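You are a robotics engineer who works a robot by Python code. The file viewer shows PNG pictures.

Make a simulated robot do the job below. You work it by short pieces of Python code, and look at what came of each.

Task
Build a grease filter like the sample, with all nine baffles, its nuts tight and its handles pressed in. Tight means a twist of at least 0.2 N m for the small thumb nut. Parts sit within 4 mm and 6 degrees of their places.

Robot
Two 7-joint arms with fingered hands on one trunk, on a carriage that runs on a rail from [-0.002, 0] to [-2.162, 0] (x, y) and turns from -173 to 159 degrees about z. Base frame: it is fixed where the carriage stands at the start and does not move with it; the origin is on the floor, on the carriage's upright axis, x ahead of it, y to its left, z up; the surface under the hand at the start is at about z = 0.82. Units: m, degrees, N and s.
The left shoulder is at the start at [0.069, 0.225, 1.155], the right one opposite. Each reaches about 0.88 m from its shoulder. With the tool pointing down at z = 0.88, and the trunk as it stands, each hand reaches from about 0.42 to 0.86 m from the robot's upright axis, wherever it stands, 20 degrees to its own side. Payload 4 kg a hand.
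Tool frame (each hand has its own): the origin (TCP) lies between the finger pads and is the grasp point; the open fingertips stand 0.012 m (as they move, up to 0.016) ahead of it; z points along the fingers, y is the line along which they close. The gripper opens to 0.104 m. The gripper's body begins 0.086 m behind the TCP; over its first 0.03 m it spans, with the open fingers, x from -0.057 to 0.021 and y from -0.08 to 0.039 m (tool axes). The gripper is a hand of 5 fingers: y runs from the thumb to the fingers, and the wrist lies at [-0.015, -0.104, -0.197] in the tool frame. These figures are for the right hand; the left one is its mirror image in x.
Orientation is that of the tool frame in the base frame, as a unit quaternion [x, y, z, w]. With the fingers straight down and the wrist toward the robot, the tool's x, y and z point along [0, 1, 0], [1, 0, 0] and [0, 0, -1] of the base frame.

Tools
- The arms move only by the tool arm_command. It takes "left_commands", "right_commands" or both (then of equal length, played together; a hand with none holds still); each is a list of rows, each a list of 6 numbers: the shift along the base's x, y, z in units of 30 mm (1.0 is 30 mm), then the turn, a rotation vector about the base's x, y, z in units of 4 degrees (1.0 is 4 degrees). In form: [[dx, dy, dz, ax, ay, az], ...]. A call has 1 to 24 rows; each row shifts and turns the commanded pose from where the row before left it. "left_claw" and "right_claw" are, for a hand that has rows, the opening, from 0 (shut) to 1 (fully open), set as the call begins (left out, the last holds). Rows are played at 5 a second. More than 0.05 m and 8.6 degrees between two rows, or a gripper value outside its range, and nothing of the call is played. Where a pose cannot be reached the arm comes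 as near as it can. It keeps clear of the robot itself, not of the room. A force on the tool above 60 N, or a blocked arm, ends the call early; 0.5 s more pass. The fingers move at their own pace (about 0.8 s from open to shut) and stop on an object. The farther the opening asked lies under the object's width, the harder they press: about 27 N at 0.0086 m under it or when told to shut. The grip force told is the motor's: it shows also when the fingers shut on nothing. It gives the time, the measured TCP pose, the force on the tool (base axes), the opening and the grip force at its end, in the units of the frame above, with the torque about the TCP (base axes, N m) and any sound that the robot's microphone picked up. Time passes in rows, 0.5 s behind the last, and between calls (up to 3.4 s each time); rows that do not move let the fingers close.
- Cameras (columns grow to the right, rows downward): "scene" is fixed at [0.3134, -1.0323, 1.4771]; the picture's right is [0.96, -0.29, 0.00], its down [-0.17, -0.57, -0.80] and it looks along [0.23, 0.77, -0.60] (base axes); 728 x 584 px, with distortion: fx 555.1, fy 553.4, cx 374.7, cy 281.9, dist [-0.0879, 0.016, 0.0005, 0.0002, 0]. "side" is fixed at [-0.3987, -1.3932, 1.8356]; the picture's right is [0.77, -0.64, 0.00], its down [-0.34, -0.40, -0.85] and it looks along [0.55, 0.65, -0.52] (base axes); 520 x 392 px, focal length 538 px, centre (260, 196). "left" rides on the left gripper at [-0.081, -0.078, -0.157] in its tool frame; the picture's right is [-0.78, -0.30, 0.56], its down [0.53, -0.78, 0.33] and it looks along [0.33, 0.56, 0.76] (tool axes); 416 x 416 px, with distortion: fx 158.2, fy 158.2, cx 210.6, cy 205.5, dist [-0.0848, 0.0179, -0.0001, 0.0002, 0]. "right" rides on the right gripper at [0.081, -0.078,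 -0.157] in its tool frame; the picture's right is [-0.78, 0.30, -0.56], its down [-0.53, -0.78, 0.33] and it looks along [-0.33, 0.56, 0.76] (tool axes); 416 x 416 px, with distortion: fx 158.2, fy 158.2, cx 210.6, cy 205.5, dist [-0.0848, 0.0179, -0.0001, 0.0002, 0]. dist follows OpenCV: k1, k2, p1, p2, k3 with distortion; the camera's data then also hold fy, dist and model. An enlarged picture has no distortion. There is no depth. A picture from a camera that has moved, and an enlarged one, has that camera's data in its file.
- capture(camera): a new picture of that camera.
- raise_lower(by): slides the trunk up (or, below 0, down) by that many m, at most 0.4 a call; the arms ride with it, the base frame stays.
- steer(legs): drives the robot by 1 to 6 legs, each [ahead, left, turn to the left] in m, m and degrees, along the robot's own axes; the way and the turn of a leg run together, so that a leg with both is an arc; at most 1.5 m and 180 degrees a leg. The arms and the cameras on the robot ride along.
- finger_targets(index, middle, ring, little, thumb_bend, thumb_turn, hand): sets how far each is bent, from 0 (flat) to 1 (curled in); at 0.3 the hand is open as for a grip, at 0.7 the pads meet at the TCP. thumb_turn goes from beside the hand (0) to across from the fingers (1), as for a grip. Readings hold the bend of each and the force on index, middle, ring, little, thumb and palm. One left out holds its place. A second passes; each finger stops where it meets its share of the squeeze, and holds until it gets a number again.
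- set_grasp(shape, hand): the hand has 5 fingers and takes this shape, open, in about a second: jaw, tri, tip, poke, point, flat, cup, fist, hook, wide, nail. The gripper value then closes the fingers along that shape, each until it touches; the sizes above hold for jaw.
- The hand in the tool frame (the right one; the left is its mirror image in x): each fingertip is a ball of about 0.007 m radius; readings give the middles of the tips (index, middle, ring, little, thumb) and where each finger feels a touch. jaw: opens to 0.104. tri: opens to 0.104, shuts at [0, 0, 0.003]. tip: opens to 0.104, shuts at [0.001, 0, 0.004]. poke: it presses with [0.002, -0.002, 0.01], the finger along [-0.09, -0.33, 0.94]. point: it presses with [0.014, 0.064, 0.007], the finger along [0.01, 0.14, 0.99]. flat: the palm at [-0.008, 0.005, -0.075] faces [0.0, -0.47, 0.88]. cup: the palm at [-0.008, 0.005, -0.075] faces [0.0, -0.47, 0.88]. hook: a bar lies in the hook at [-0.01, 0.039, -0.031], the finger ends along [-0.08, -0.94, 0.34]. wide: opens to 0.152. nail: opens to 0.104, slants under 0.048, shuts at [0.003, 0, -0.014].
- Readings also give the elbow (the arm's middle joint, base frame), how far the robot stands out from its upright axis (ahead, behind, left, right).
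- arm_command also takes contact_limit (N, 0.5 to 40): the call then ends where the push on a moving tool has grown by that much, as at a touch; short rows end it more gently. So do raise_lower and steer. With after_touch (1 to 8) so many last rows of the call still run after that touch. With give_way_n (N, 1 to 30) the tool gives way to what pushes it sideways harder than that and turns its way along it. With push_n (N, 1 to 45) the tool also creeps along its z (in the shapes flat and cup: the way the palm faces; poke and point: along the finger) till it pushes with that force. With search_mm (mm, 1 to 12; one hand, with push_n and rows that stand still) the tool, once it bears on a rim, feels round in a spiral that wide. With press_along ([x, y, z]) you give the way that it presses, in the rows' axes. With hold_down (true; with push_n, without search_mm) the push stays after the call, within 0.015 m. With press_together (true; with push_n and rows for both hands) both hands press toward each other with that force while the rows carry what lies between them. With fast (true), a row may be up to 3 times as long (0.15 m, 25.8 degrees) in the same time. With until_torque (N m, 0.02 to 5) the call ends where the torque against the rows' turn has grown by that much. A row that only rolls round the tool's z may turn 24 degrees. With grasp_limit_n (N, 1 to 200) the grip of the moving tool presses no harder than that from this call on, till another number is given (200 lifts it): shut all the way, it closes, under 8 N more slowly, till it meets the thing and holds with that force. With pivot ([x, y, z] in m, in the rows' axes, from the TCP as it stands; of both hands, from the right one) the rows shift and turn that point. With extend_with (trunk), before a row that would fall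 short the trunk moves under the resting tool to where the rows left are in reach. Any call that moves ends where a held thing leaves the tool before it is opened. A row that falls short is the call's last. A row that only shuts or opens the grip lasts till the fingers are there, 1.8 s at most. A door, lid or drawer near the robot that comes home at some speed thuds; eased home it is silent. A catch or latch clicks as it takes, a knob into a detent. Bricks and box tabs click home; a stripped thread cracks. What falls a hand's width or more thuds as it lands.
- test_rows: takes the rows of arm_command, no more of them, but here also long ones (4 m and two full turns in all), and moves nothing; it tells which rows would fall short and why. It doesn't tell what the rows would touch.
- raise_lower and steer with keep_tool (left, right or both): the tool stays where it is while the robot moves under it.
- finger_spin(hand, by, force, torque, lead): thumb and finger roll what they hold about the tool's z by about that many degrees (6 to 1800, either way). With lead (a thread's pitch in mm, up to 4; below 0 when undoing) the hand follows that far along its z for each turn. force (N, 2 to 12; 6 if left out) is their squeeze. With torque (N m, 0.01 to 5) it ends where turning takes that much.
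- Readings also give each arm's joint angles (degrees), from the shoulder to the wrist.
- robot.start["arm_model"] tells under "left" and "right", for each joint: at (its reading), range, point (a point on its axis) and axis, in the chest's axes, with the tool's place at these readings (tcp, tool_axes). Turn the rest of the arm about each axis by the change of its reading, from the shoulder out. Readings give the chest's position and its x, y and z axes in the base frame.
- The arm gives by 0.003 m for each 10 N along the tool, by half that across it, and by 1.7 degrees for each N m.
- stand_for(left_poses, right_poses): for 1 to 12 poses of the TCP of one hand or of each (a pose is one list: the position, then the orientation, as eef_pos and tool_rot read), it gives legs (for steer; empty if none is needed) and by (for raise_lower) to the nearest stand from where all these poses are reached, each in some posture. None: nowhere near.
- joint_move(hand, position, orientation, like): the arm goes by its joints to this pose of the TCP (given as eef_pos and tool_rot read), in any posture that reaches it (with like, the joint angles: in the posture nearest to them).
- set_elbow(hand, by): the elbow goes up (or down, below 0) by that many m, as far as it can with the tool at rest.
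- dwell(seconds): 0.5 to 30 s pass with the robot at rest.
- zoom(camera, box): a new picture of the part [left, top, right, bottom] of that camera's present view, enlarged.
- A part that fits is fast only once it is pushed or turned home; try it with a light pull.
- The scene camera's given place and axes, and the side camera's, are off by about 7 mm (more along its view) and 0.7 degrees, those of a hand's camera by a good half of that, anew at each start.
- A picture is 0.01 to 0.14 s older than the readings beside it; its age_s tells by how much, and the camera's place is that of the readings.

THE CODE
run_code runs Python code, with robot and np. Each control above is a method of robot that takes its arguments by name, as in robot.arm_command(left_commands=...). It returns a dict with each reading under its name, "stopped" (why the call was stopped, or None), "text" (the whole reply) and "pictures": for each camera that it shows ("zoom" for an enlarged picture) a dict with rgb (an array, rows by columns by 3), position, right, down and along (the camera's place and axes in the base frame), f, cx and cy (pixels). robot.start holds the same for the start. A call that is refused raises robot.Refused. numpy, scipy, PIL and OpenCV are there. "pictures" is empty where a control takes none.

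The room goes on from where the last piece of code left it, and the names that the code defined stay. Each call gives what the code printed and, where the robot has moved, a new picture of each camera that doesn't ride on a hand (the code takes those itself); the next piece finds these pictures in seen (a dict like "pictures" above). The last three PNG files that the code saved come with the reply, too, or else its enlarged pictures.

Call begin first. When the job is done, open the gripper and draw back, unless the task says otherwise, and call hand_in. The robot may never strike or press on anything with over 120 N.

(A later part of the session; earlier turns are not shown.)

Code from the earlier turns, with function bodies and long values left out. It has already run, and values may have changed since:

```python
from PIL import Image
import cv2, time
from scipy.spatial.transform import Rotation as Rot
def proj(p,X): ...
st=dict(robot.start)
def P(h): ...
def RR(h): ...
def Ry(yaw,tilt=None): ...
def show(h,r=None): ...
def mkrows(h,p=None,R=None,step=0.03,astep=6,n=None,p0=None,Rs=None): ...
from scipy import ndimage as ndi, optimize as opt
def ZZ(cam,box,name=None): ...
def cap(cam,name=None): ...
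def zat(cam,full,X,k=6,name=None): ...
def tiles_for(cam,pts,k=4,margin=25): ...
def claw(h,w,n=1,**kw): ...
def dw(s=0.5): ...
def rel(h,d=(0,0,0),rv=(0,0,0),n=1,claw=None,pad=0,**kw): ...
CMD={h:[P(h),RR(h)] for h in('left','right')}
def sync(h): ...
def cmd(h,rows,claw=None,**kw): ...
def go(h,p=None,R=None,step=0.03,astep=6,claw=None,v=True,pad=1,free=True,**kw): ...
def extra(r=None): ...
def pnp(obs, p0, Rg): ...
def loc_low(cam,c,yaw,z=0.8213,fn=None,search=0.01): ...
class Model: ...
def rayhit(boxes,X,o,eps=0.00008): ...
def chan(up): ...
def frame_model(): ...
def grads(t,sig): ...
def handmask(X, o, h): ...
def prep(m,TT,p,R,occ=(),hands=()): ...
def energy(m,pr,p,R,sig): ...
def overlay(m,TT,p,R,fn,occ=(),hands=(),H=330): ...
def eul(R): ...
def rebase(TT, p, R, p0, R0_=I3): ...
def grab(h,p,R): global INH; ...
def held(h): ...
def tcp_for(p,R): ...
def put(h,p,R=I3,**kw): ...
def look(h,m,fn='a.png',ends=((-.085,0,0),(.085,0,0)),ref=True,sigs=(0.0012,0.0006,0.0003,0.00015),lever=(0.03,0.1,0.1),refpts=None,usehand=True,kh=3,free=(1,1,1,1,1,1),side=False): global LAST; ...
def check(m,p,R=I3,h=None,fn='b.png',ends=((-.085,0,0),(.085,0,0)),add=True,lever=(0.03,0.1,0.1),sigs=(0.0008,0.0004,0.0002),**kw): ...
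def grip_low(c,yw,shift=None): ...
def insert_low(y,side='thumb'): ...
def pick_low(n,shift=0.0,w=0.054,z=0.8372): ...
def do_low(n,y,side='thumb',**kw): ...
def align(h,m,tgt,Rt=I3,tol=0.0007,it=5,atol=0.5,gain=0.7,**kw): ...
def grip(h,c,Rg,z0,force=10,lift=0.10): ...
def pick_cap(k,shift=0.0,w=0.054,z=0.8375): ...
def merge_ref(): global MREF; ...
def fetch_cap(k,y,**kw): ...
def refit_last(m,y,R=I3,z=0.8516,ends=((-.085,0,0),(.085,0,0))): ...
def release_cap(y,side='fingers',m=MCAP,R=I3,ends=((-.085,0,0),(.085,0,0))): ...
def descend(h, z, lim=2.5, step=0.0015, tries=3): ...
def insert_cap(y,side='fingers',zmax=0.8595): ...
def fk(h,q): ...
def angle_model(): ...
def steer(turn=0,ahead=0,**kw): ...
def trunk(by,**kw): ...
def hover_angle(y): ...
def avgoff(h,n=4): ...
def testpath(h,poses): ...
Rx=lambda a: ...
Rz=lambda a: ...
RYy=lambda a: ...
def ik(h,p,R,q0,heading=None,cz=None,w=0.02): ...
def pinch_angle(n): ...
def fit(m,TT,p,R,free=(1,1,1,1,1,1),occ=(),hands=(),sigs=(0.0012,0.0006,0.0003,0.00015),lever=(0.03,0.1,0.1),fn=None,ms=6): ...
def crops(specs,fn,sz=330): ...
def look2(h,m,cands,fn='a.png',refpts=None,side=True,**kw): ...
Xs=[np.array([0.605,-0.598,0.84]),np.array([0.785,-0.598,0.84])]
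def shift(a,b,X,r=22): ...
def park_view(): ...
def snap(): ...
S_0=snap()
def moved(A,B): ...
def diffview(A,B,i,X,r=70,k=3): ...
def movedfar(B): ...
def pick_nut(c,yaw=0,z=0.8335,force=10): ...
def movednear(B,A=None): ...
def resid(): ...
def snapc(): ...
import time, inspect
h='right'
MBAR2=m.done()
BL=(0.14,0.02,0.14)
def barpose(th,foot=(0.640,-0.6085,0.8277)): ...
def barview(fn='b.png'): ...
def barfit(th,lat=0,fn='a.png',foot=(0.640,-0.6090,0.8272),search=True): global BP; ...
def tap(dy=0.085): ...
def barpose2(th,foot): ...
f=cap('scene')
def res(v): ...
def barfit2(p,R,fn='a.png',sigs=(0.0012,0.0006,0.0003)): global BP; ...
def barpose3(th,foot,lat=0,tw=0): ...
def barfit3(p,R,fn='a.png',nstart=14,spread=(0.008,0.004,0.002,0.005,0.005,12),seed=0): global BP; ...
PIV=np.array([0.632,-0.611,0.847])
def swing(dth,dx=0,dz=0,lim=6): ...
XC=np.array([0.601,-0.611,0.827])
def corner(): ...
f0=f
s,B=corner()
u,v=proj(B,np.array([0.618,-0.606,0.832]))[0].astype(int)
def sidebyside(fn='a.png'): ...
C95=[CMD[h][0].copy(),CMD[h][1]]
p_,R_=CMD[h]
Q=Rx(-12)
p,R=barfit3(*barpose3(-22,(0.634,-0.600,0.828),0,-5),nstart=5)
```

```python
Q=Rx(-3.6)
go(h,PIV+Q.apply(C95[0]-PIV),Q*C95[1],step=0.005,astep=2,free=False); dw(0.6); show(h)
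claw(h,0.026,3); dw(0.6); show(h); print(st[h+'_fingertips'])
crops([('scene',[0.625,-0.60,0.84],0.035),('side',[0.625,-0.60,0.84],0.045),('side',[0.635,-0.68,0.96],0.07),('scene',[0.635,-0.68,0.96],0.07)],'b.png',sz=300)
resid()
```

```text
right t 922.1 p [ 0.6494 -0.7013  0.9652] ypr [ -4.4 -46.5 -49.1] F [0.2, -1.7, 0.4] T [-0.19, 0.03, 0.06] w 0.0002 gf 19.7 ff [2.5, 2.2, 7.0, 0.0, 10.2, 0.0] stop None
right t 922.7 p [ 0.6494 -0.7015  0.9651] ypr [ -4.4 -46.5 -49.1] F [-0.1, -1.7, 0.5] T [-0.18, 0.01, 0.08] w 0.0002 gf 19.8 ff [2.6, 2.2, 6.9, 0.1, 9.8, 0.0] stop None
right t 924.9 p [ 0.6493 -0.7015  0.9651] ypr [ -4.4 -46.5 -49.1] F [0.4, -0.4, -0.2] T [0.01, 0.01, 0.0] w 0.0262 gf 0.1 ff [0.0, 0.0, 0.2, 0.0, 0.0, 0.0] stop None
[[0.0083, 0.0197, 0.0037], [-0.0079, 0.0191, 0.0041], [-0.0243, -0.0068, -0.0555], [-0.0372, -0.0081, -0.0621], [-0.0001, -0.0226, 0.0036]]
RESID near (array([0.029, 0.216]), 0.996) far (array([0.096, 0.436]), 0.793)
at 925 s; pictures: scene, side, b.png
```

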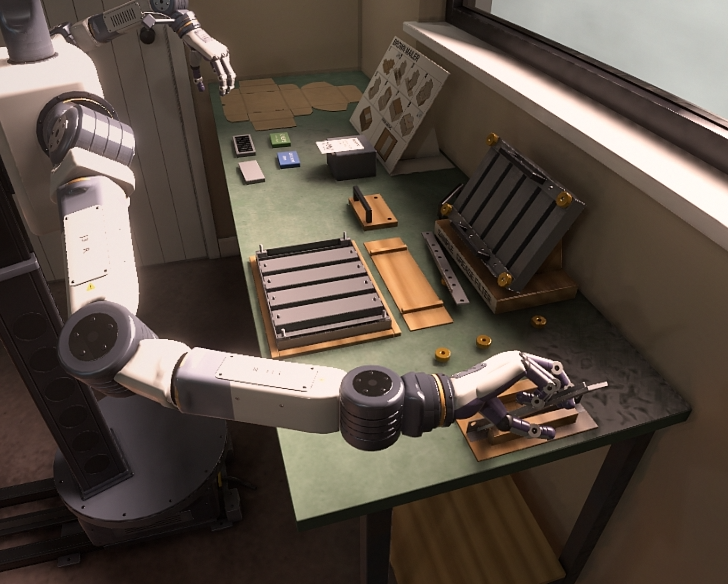

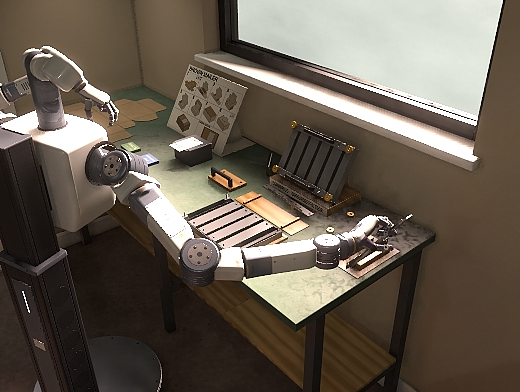

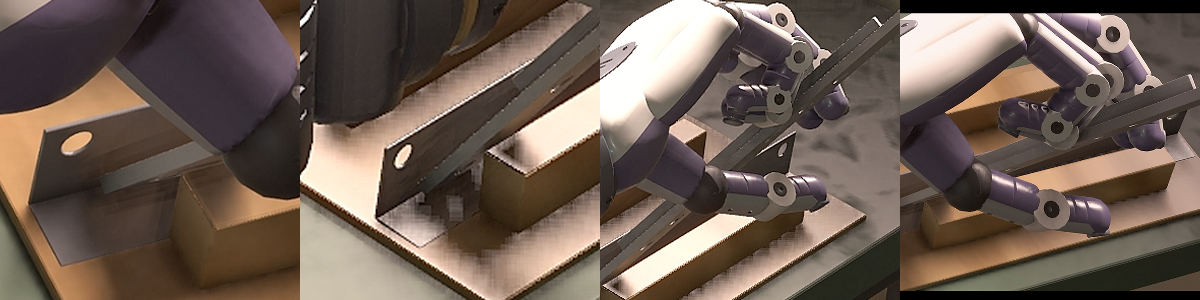

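```python
NB=np.array([0,-np.cos(np.radians(32)),-np.sin(np.radians(32))])   # push direction, normal to the bar
CT=[CMD[h][0].copy(),CMD[h][1]]
def series(n=6,dt=0.5):
    for i in range(n):
        B=zat('scene',f0,Xs[0],6); print(round(st['time'] if 'time' in st else 0,2),st['right_finger forces'],end=''); movednear(B)
        dw(dt)
print([k for k in st if 'right' not in k and 'left' not in k])
go(h,CT[0]-NB*0.006,free=False,pad=0); series()
```

```text
['stopped', 'text', 'time', 'robot x, y, heading', 'stands out', 'chest position', 'chest axes', 'pictures', 'arm_model']
right t 925.7 p [ 0.6501 -0.6957  0.9683] ypr [ -4.4 -46.5 -49.1] F [-0.4, 0.0, -0.9] T [-0.01, 0.06, -0.02] w 0.0262 gf 0.0 ff [0.0, 0.0, 0.0, 0.1, 0.0, 0.1] stop None
925.7 [0.0, 0.0, 0.0, 0.1, 0.0, 0.1]   near hole (array([-0.024, -0.049]), 0.995)
926.2 [0.0, 0.1, 0.0, 0.0, 0.0, 0.0]   near hole (array([-0.028, -0.05 ]), 0.995)
926.7 [0.0, 0.0, 0.1, 0.1, 0.1, 0.0]   near hole (array([-0.027, -0.05 ]), 0.995)
927.2 [0.1, 0.0, 0.1, 0.1, 0.1, 0.0]   near hole (array([-0.026, -0.049]), 0.994)
927.7 [0.1, 0.0, 0.1, 0.0, 0.1, 0.0]   near hole (array([-0.025, -0.042]), 0.994)
928.2 [0.0, 0.0, 0.0, 0.1, 0.0, 0.0]   near hole (array([-0.022, -0.042]), 0.994)
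at 929 s; pictures: scene, side, 2247_zoom.png, 2249_zoom.png, 2251_zoom.png
```

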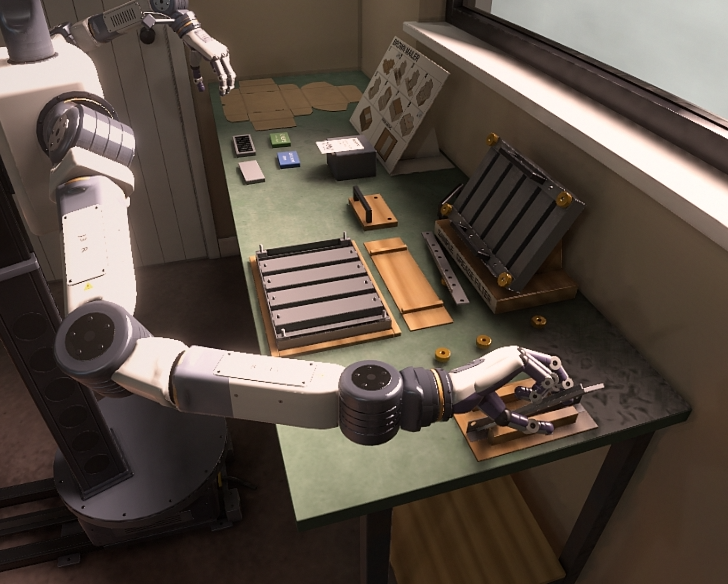

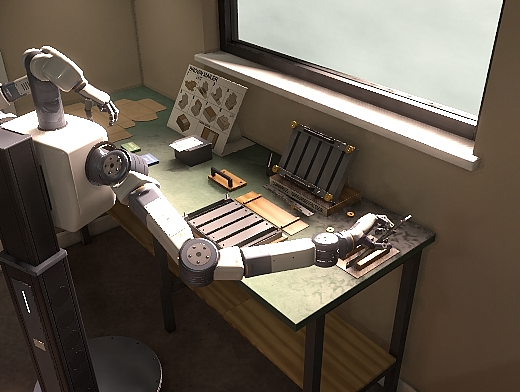

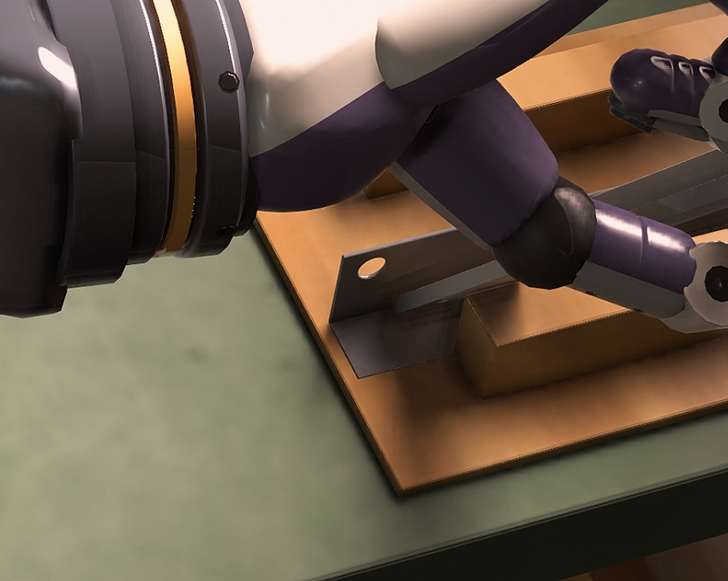

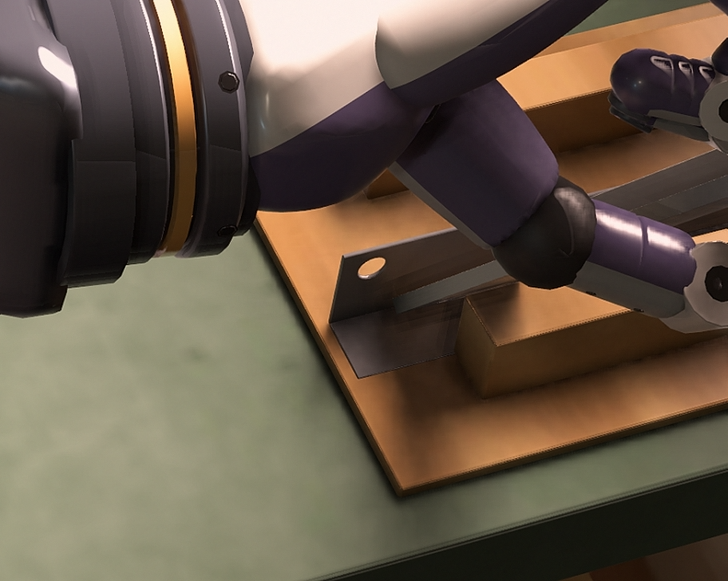

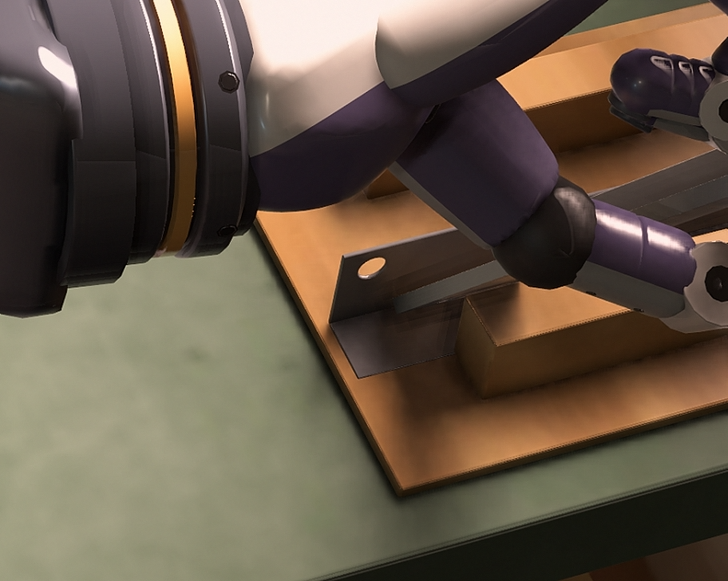

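```python
A0=zat('scene',f0,Xs[0],6); t0=time.time()
for i in range(2):
    dw(30); B=zat('scene',f0,Xs[0],6); movednear(B,A0); print(shift(A0,B,XC,26),time.time()-t0)
Image.fromarray(B['rgb'][200:420,290:560]).save('a.png')
```

```text
near hole (array([0.001, 0.   ]), 1.0)
(array([-0.001, -0.002]), 1.0) 17.96509075164795
   near hole (array([-0.002,  0.001]), 1.0)
(array([0.003, 0.005]), 1.0) 36.96966099739075
at 989 s; pictures: scene, side, a.png
```

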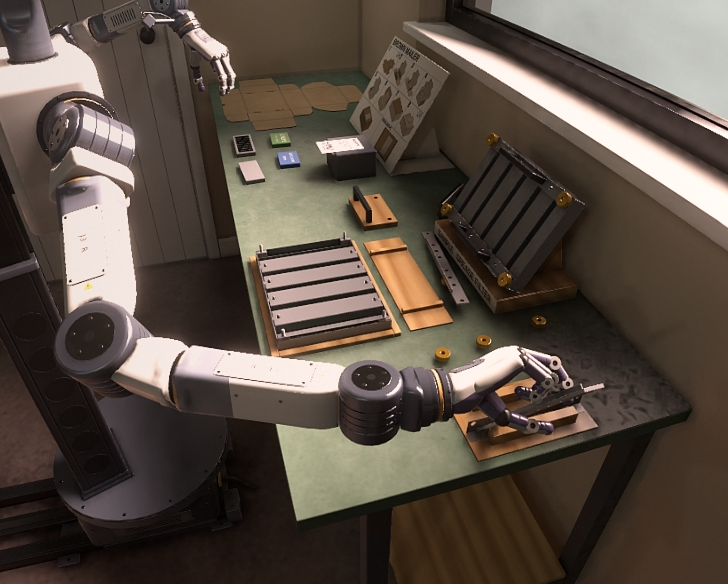

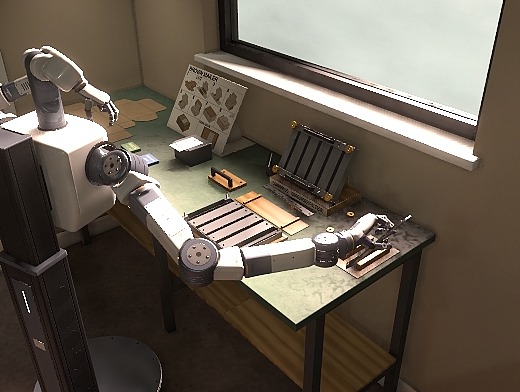

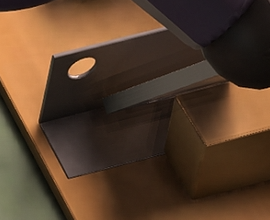

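```python
def stroke(d,hold=1):
    v=NB*d/0.03
    r=cmd(h,[list(map(float,np.r_[v,0,0,0]))]+[[0]*6]*hold)
    F=np.array(st[h+'_wrist_force']); T=np.array(st[h+'_wrist_torque']); M=T+np.cross(P(h)-PIV,F)
    print('F',F,'foot force ~',(-M[0]/0.02).round(0),st['right_finger forces'])
    r=cmd(h,[list(map(float,np.r_[-v,0,0,0]))]+[[0]*6]); dw(0.5)
    B=zat('scene',f0,Xs[0],6); movednear(B,A0); print('   corner',shift(A0,B,XC,26)); return B
B=stroke(0.013,0)
Image.fromarray(B['rgb'][200:420,290:560]).save('a.png')
```

```text
F [-0.2  0.5  0.5] foot force ~ 6.0 [0.0, 0.0, 0.5, 0.1, 0.1, 0.0]
   near hole (array([-0.005, -0.013]), 1.0)
   corner (array([ 0.005, -0.003]), 0.999)
at 991 s; pictures: scene, side, a.png
```

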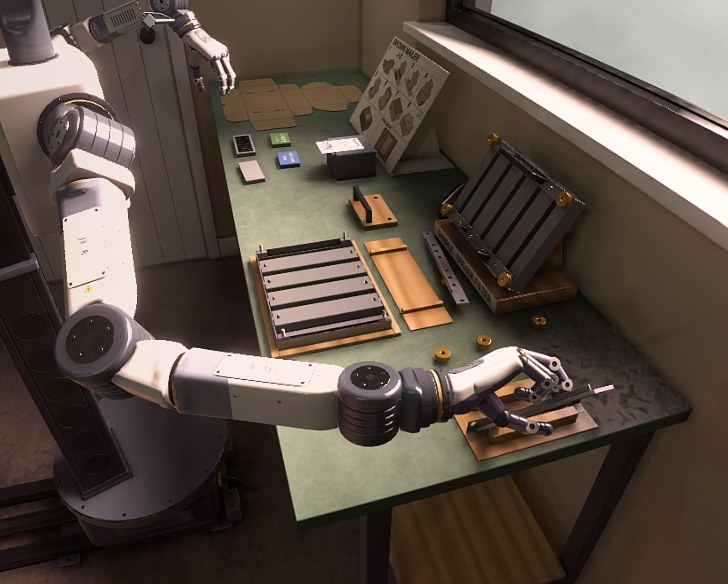

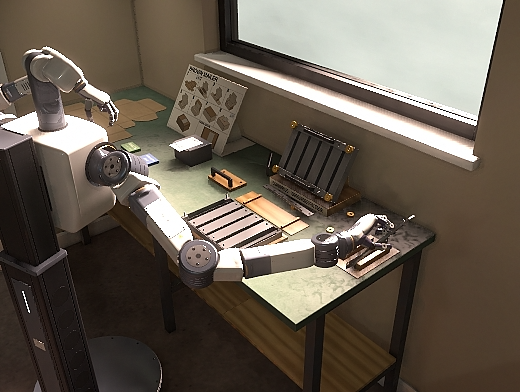

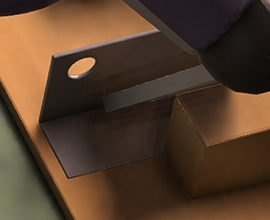

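```python
f=cap('scene'); a=zat('scene',f,np.array([0.64,-0.68,0.95]),4,'a.png')
s=cap('side'); b=zat('side',s,np.array([0.64,-0.68,0.95]),3.5,'b.png')
c=cap(h); c=zat(h,c,np.array([0.632,-0.63,0.88]),2.5,'c.png')
```

```text
at 991 s; pictures: a.png, b.png, c.png
```

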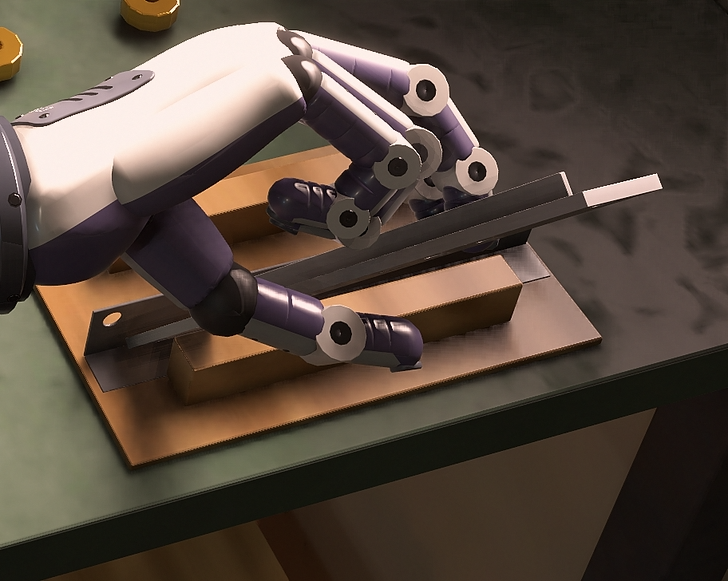

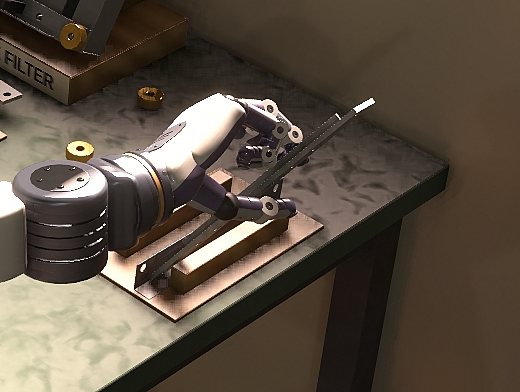

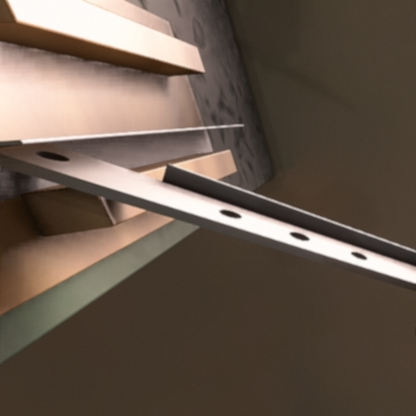

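```python
def solve(obs,p,R):
    def res(v):
        Rr=Rot.from_rotvec(v[3:])*R
        return np.concatenate([(proj(t,v[:3]+Rr.apply(X))[0]-uv)*np.linalg.norm(v[:3]+Rr.apply(X)-t['position'])/t['f']*1e3 for t,X,uv in obs])
    o=opt.least_squares(res,np.r_[p,0,0,0]); print('res mm',o.fun.round(1)); return o.x[:3],Rot.from_rotvec(o.x[3:])*R
obs=[(a,(-.143,.012,0),(583,193)),(a,(-.143,-.012,0),(657,174)),(a,(-.143,.012,-.003),(586,207)),(a,(-.143,-.012,-.003),(662,189)),(a,(.143,.012,-.003),(128,347)),
(b,(-.143,.012,0),(353,109)),(b,(-.143,-.012,0),(372,98)),(c,(.135,0,0),(54,157)),(c,(.081,0,0),(231,214)),(c,(.054,0,0),(299,236)),(c,(.027,0,0),(359,256))]
p,R=solve(obs,*barpose3(-33,(0.630,-0.597,0.829),2,0))
def barinfo(p,R):
    up=-R.apply([1,0,0]); w=R.apply([0,-1,0])
    print('bar lean',np.degrees(np.arctan2(up[1],up[2])).round(2),'lateral',np.degrees(np.arcsin(up[0])).round(2),'twist',np.degrees(np.arctan2(w[1],w[0])).round(1),'foot',p+R.apply([.143,0,0]),'mid',p)
    print('tips in bar frame',[R.inv().apply(P(h)+RR(h).apply(x)-p).round(4) for x in np.array(st[h+'_fingertips'])])
barinfo(p,R); BP=(p,R)
print((R.inv()*RR(h)).as_matrix().round(2))
```

```text
res mm [-0.5  0.2  0.   0.7 -0.1 -0.5 -0.2 -0.4  0.3  1.   0.6 -0.4  0.4  0.3 -0.4 -0.4  0.  -0.2  0.6 -0.1  0.4 -0.5]
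bar lean -32.78 lateral 4.33 twist 1.8 foot [ 0.6269 -0.5982  0.8308] mid [ 0.6376 -0.6754  0.9507]
tips in bar frame [array([-0.025 , -0.0268,  0.0051]), array([-0.0406, -0.0247,  0.0011]), array([-0.0542,  0.0382,  0.0185]), array([-0.0658,  0.0458,  0.0203]), array([-0.0235,  0.0023, -0.0268])]
[[ 0.97 -0.23  0.05]
 [-0.12 -0.66 -0.74]
 [ 0.2   0.71 -0.67]]
at 991 s; pictures: none, as the robot has not moved
```

```python
r=rel(h,[-0.012,0,0],n=1)
def series(n=6,dt=0.5):
    for i in range(n):
        B=zat('scene',f0,Xs[0],6); print(round(st['time'],2),st['right_finger forces'],end=''); movednear(B,A0)
        dw(dt)
series(6)
c=cap(h); c=zat(h,c,np.array([0.632,-0.63,0.88]),2.5,'c.png')
```

```text
991.5 [0.1, 0.0, 0.0, 0.0, 0.0, 0.0]   near hole (array([-0.107, -0.024]), 0.987)
992.0 [0.1, 0.0, 0.1, 0.0, 0.0, 0.0]   near hole (array([-0.089,  0.034]), 0.991)
992.5 [0.0, 0.0, 0.1, 0.1, 0.1, 0.0]   near hole (array([-0.058,  0.091]), 0.992)
993.0 [0.1, 0.1, 0.0, 0.1, 0.1, 0.0]   near hole (array([-0.033,  0.148]), 0.993)
993.5 [0.1, 0.0, 0.0, 0.1, 0.0, 0.0]   near hole (array([-0.014,  0.196]), 0.993)
994.0 [0.0, 0.0, 0.0, 0.0, 0.0, 0.1]   near hole (array([0.009, 0.259]), 0.993)
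at 995 s; pictures: scene, side, c.png
```

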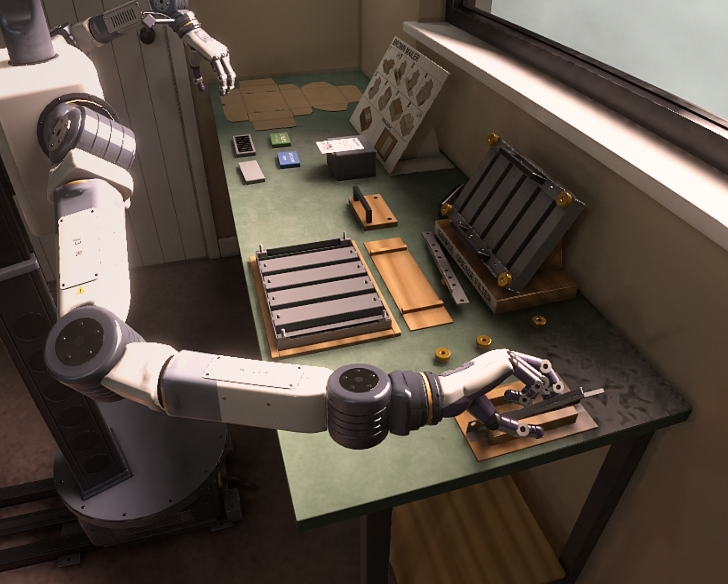

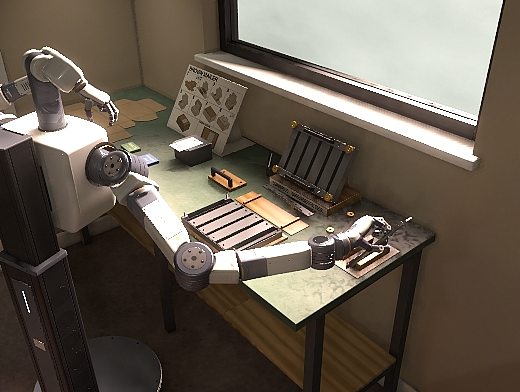

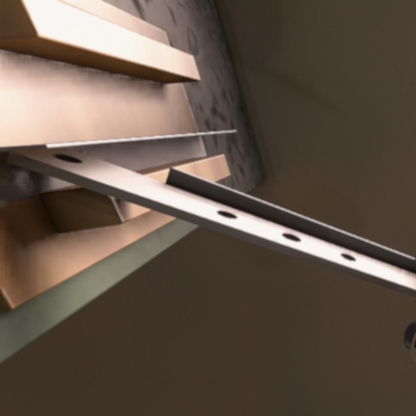

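```python
def barfit4(p,R,fn='a.png',sigs=(0.002,0.0012,0.0006,0.0003),cams=('scene','side')):
    global BP
    E=[p+R.apply(e) for e in ((-.13,0,0),(-.07,0,0),(.06,0,0),(.12,0,0))]
    TT=[]
    for cm in cams: TT+=tiles_for(cm,E,k=4,margin=50)
    TT+=tiles_for(h,[p+R.apply(e) for e in ((.04,0,0),(.08,0,0),(.125,0,0))],k=2.5,margin=40)
    p,R,q=fit(MBAR2,TT,p,R,hands=[h],lever=BL,fn=fn,sigs=sigs); print('q',round(q,2),end=' '); barinfo(p,R); BP=(p,R); return p,R
p,R=barfit4(*barpose3(-32.8,(0.6275,-0.5982,0.8305),2.3,1.5))
```

```text
q 1.0 bar lean -32.81 lateral 1.36 twist 1.5 foot [ 0.63  -0.598  0.829] mid [ 0.6334 -0.6754  0.9491]
tips in bar frame [array([-0.0233, -0.0206,  0.0035]), array([-0.039 , -0.0192, -0.0003]), array([-0.0558,  0.0423,  0.0188]), array([-0.0678,  0.0493,  0.0208]), array([-0.0233,  0.0094, -0.0275])]
at 995 s; pictures: a.png
```

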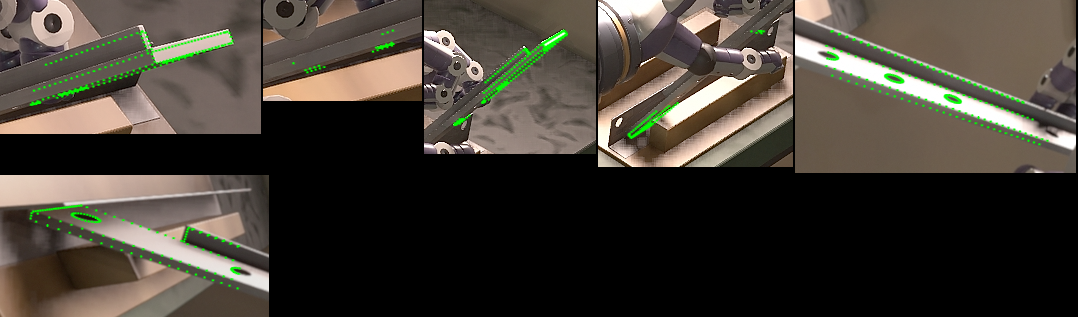

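```python
p,R=BP
RHB=Rot.from_matrix(np.array([[1,0,0],[0,-1,0],[0,0,-1.]]))   # hand axes in the bar frame
Rg=R*RHB; tcp=p+R.apply([-0.022,0,0.0022])
print(R.inv().apply(P(h)-p), eul(Rg))
testpath(h,[(tcp+R.apply([0,0,0.003]),Rg),(tcp+NB*0.02,Rg),(tcp-NB*0.03,Rx(-10)*Rg)])
claw(h,0.046,3); sync(h)
go(h,tcp+R.apply([0,0,0.003]),Rg,step=0.003,astep=4,free=False); dw()
p,R=barfit4(p,R); print(st[h+'_elbow'])
```

```text
[-0.0279 -0.0037 -0.0092] [-178.79   57.17   92.52]
every row is in reach
right t 998.5 p [ 0.6333 -0.6815  0.9723] ypr [  1.4  -0.8 -57.3] F [0.2, 0.6, 0.0] T [0.03, 0.03, 0.03] w 0.0453 gf 0.1 ff [0.0, 0.0, 0.1, 0.0, 0.0, 0.0] stop None
q 0.79 bar lean -34.15 lateral 2.05 twist 1.0 foot [ 0.6288 -0.5969  0.8301] mid [ 0.634  -0.6772  0.9484]
tips in bar frame [array([-0.0141, -0.0289,  0.0063]), array([-0.0306, -0.0277,  0.0066]), array([-0.0462,  0.0099,  0.0649]), array([-0.0579,  0.0113,  0.0725]), array([-0.0218,  0.0322,  0.0062])]
[0.2287, -0.5131, 1.2061]
at 999 s; pictures: scene, side, a.png
```

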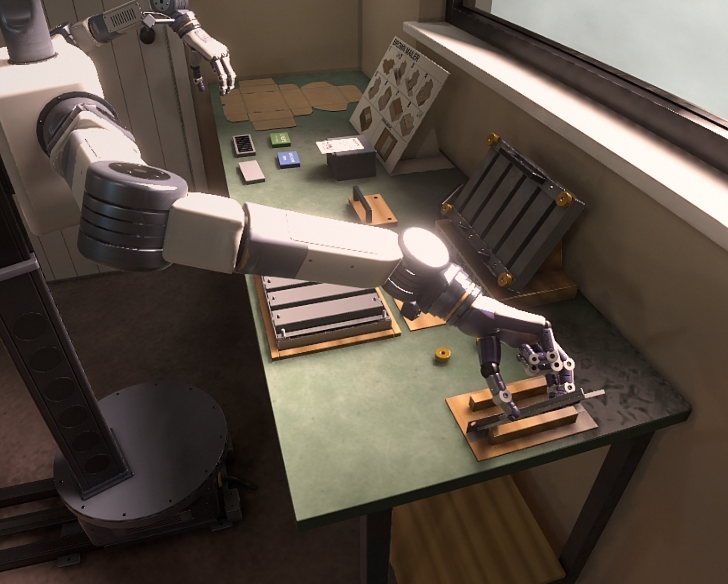

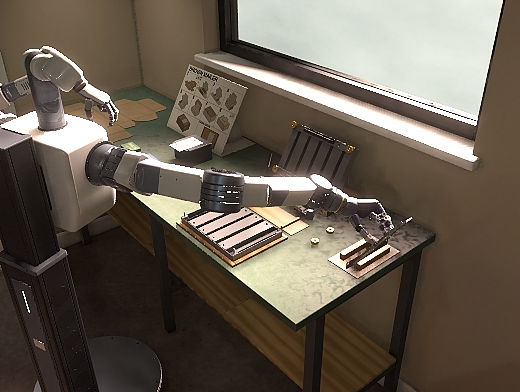

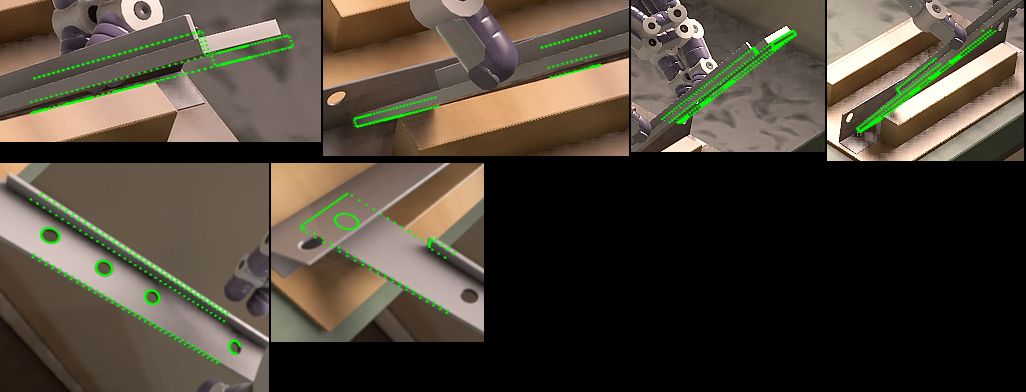

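```python
p0_,R0_=barpose3(-32.8,(0.630,-0.598,0.829),1.36,1.5)
p,R=barfit4(p0_,R0_,sigs=(0.0006,0.0003,0.0002))
crops([('scene',[0.635,-0.685,0.965],0.045),('side',[0.635,-0.685,0.965],0.045),(h,[0.635,-0.68,0.96],0.045)],'b.png')
```

```text
q 0.82 bar lean -33.42 lateral 1.71 twist 1.0 foot [ 0.6287 -0.5967  0.8301] mid [ 0.633  -0.6754  0.9494]
tips in bar frame [array([-0.0142, -0.03  ,  0.0039]), array([-0.0307, -0.0288,  0.004 ]), array([-0.0473,  0.0083,  0.0623]), array([-0.0591,  0.0096,  0.0698]), array([-0.0222,  0.0311,  0.0041])]
at 999 s; pictures: a.png, b.png
```

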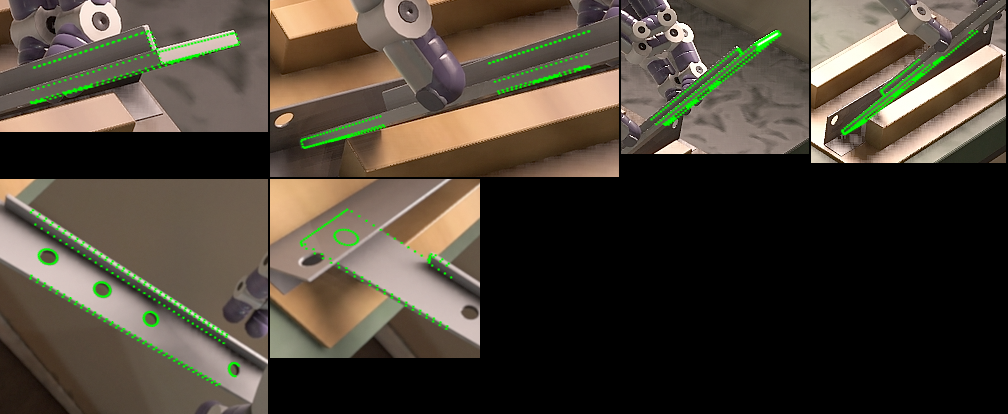

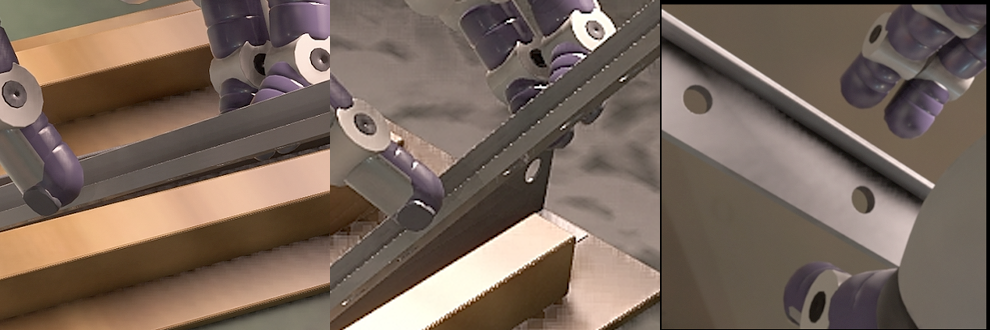

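```python
p,R=BP
go(h,CMD[h][0]+R.apply([0,-0.0005,-0.004]),free=False,claw=0.030/0.104); dw(1)
barinfo(p,R)
f=cap('scene'); T_=[P(h)+RR(h).apply(x) for x in np.array(st[h+'_fingertips'])[[0,1,4]]]
t=zat('scene',f,T_[2],6); im=(255*(t['rgb']/255.)**0.65).astype(np.uint8); u,v=proj(t,T_[2])[0]
im=cv2.resize(im,None,fx=3,fy=3,interpolation=cv2.INTER_CUBIC); uu,vv=int(u*3+1),int(v*3+1)
cv2.circle(im,(uu,vv),int(0.007*3*t['f']/np.linalg.norm(T_[2]-t['position'])),(0,255,0),1); cv2.circle(im,(uu,vv),2,(0,255,0),-1)
for z in (0,-.003):
    L=proj(t,np.array([p+R.apply([x,.012,z]) for x in(-.06,.02)]))*3+1; cv2.line(im,tuple(L[0].astype(int)),tuple(L[1].astype(int)),(255,0,0),1)
Image.fromarray(im[vv-300:vv+200,uu-350:uu+550]).save('a.png')
```

```text
right t 999.9 p [ 0.635  -0.6844  0.9703] ypr [  1.3  -0.9 -57.2] F [0.1, 0.2, 0.7] T [0.01, -0.02, 0.01] w 0.0327 gf 3.4 ff [0.0, 0.1, 0.0, 0.0, 0.1, 0.0] stop None
bar lean -33.42 lateral 1.71 twist 1.0 foot [ 0.6287 -0.5967  0.8301] mid [ 0.633  -0.6754  0.9494]
tips in bar frame [array([-0.0145, -0.024 ,  0.0003]), array([-0.0303, -0.0235,  0.0005]), array([-0.047 ,  0.0066,  0.0605]), array([-0.058 ,  0.007 ,  0.0666]), array([-0.0222,  0.0221,  0.0011])]
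at 1001 s; pictures: scene, side, a.png
```

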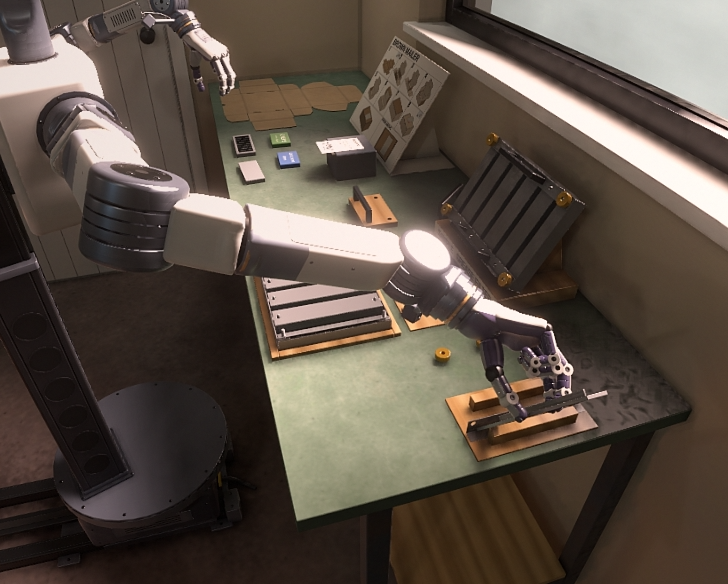

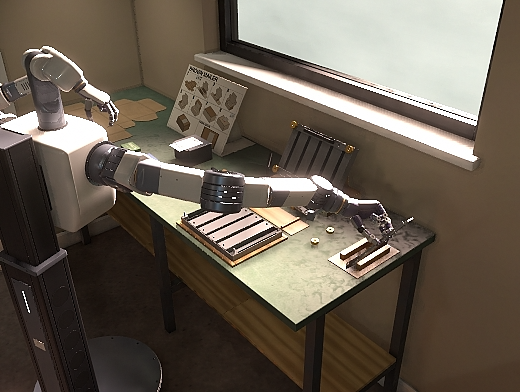

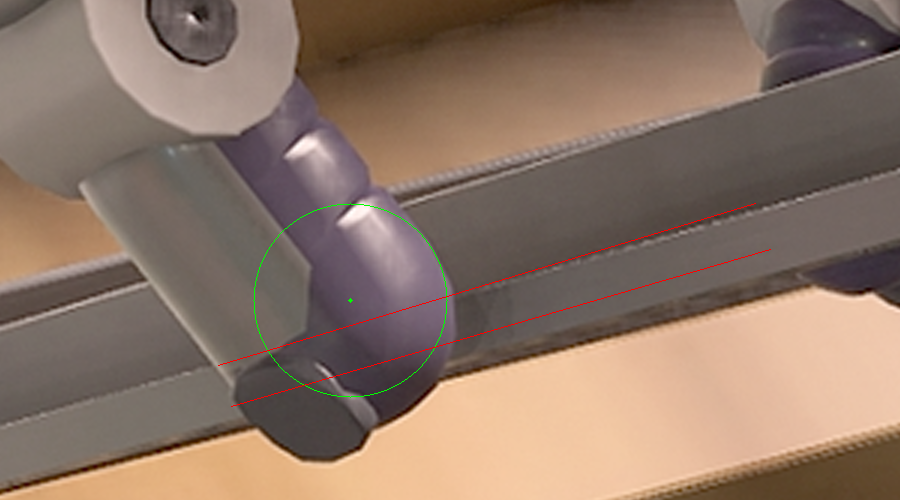

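```python
go(h,CMD[h][0]+R.apply([0,0.0007,-0.0008]),free=False,v=False)
claw(h,0.0,4,grasp_limit_n=14); show(h); print(st[h+'_fingertips'])
p,R=barfit4(*BP,sigs=(0.0008,0.0004,0.0002))
crops([('scene',[0.635,-0.685,0.965],0.045),('side',[0.635,-0.685,0.965],0.045),(h,[0.635,-0.68,0.96],0.045)],'b.png')
```

```text
right t 1002.8 p [ 0.6351 -0.6857  0.9692] ypr [  1.3  -0.9 -57.2] F [0.8, 0.6, 0.6] T [-0.01, -0.04, -0.03] w 0.018 gf 14.0 ff [7.8, 6.5, 0.1, 0.0, 14.0, 0.0] stop None
[[0.0098, 0.0157, 0.004], [-0.008, 0.0156, 0.0034], [-0.0248, -0.0068, -0.0618], [-0.0361, -0.0078, -0.0677], [-0.0004, -0.0163, 0.003]]
q 0.82 bar lean -33.66 lateral 1.08 twist -0.0 foot [ 0.6309 -0.5972  0.8306] mid [ 0.6335 -0.6765  0.9496]
tips in bar frame [array([-0.0117, -0.0169, -0.0005]), array([-0.0294, -0.0168,  0.0004]), array([-0.0453,  0.0074,  0.0652]), array([-0.0565,  0.0085,  0.0713]), array([-0.022 ,  0.0151, -0.0002])]
at 1003 s; pictures: scene, side, a.png, b.png
```

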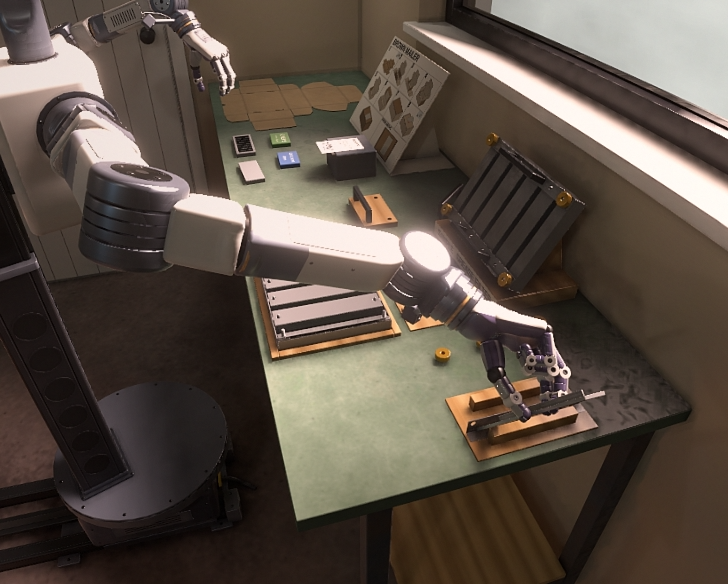

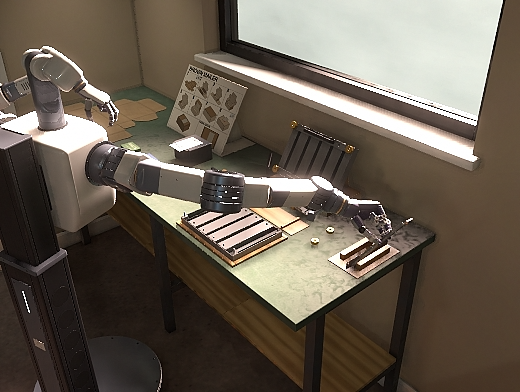

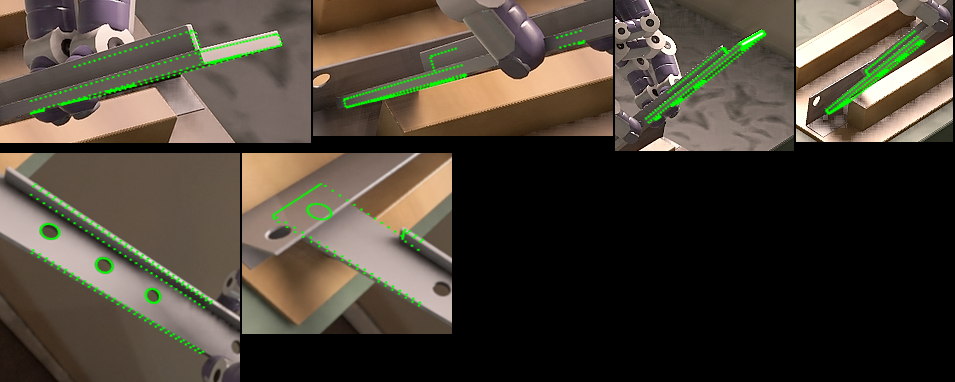

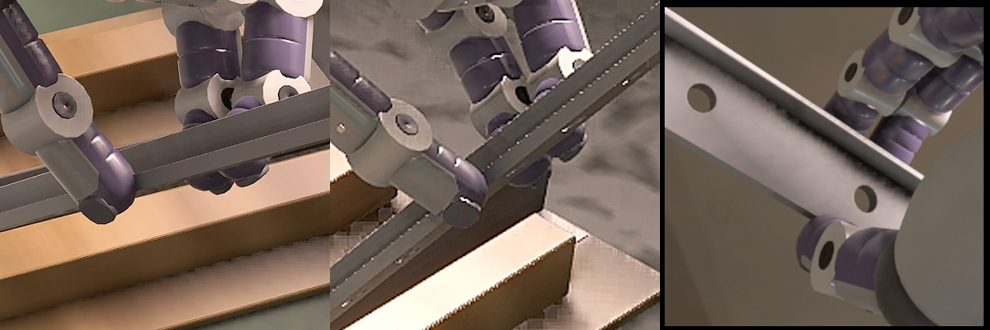

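```python
sync(h); grab(h,p,R); CT=[CMD[h][0].copy(),CMD[h][1]]
PIV=np.array([0.632,-0.6115,0.847])
def lev(a): Q=Rx(a); return PIV+Q.apply(CT[0]-PIV),Q*CT[1]
go(h,*lev(-6),step=0.004,free=False); dw(1)
A1=zat('scene',f0,Xs[0],6); movednear(A1); dw(2); movednear(zat('scene',f0,Xs[0],6))
def qstroke(a,back=-6):
    rows=mkrows(h,*lev(a),n=1,p0=CMD[h][0],Rs=CMD[h][1]); r=cmd(h,rows)
    F=np.array(st[h+'_wrist_force']); T=np.array(st[h+'_wrist_torque']); M=T+np.cross(P(h)-PIV,F)
    print('a',a,'F',F,'foot force ~',(-M[0]/0.018).round(0),st['right_finger forces'],st[h+'_gripper_width'],r['stopped'])
    go(h,*lev(back),step=0.02,free=False,v=False); dw(0.5)
    B=zat('scene',f0,Xs[0],6); s=movednear(B,A1); return -M[0]/0.018,s
for a_ in (1.0,2.0):
    Ff,s=qstroke(a_)
    if Ff>60 or np.abs(s).max()>0.1: break
sidebyside()
```

```text
right t 1004.3 p [ 0.6326 -0.6715  0.9765] ypr [  1.1  -1.  -62.7] F [-0.1, -0.2, -0.3] T [0.01, 0.02, 0.03] w 0.0016 gf 0.1 ff [0.0, 0.1, 0.0, 0.0, 0.0, 0.0] stop stopped in row 5 (right hand): the held thing left the tool; the commanded pose is now the measured one
   near hole (array([-0.077, -0.093]), 0.983)
   near hole (array([-0.079, -0.091]), 0.983)
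a 1.0 F [ 0.6  0.1 -0.2] foot force ~ -2.0 [0.0, 0.1, 0.1, 0.0, 0.1, 0.0] 0.0002 None
   near hole (array([-0.003,  0.001]), 1.0)
a 2.0 F [-0.8  0.5 -0.4] foot force ~ 3.0 [0.1, 0.0, 0.0, 0.1, 0.1, 0.1] 0.0002 None
   near hole (array([ 0.001, -0.001]), 1.0)
at 1012 s; pictures: scene, side, a.png
```

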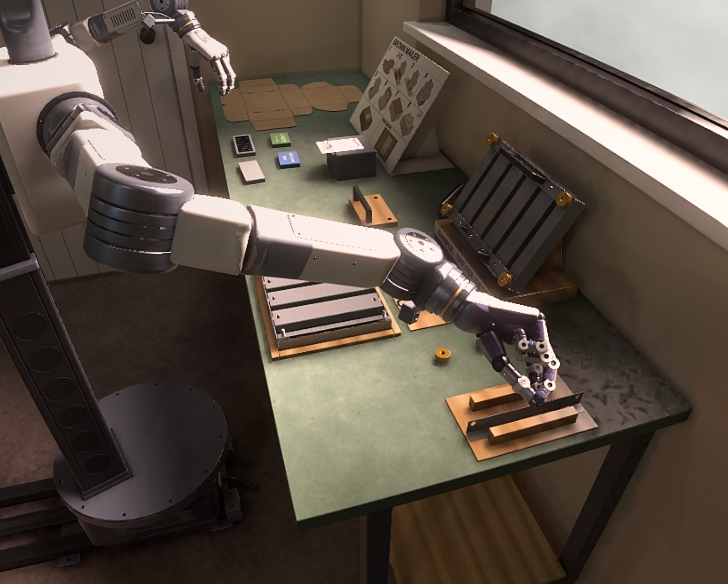

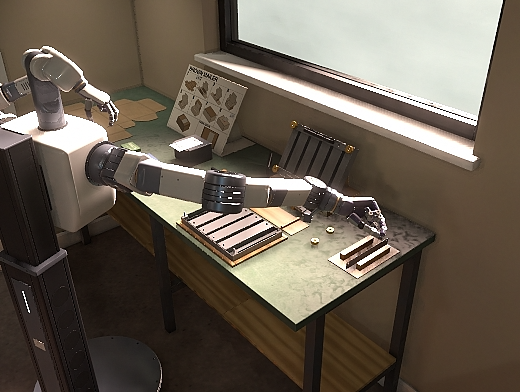

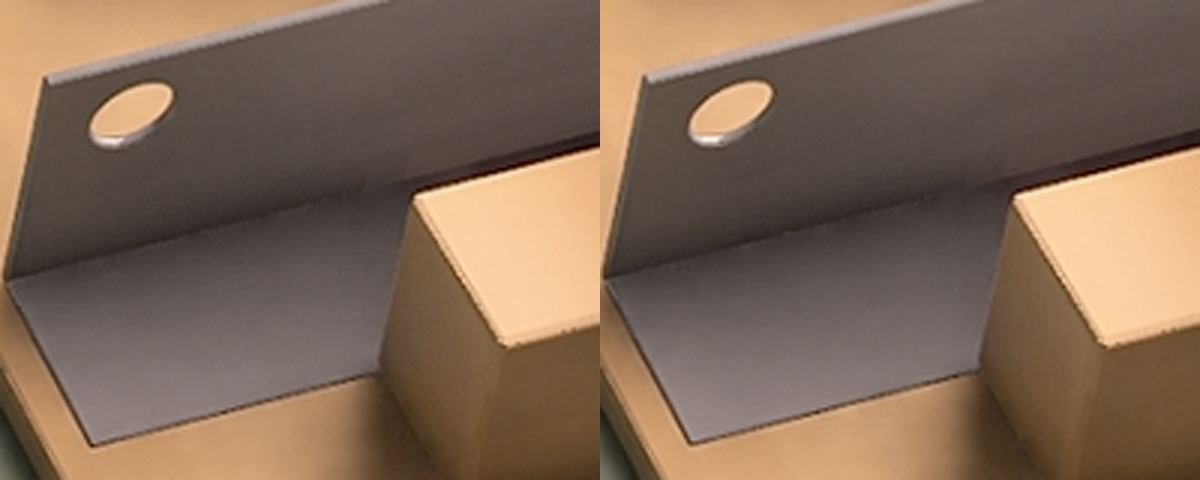

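```python
sync(h)
go(h,[0.60,-0.66,1.03],Ry(-45),step=0.02,astep=5)
f=cap('scene'); s=cap('side')
ZZ('scene',[364,292,728,584],'a.png'); ZZ('side',[260,196,520,392],'b.png'); c=cap(h,'c.png')
```

```text
right t 1016.1 p [ 0.6012 -0.6598  1.0312] ypr [-45.1   0.4  -0.3] F [-0.3, -0.7, 0.4] T [0.02, -0.03, 0.0] w 0.0002 gf 14.3 ff [0.1, 0.1, 0.1, 0.0, 0.0, 0.1] stop None
at 1016 s; pictures: scene, side, a.png, b.png, c.png
```

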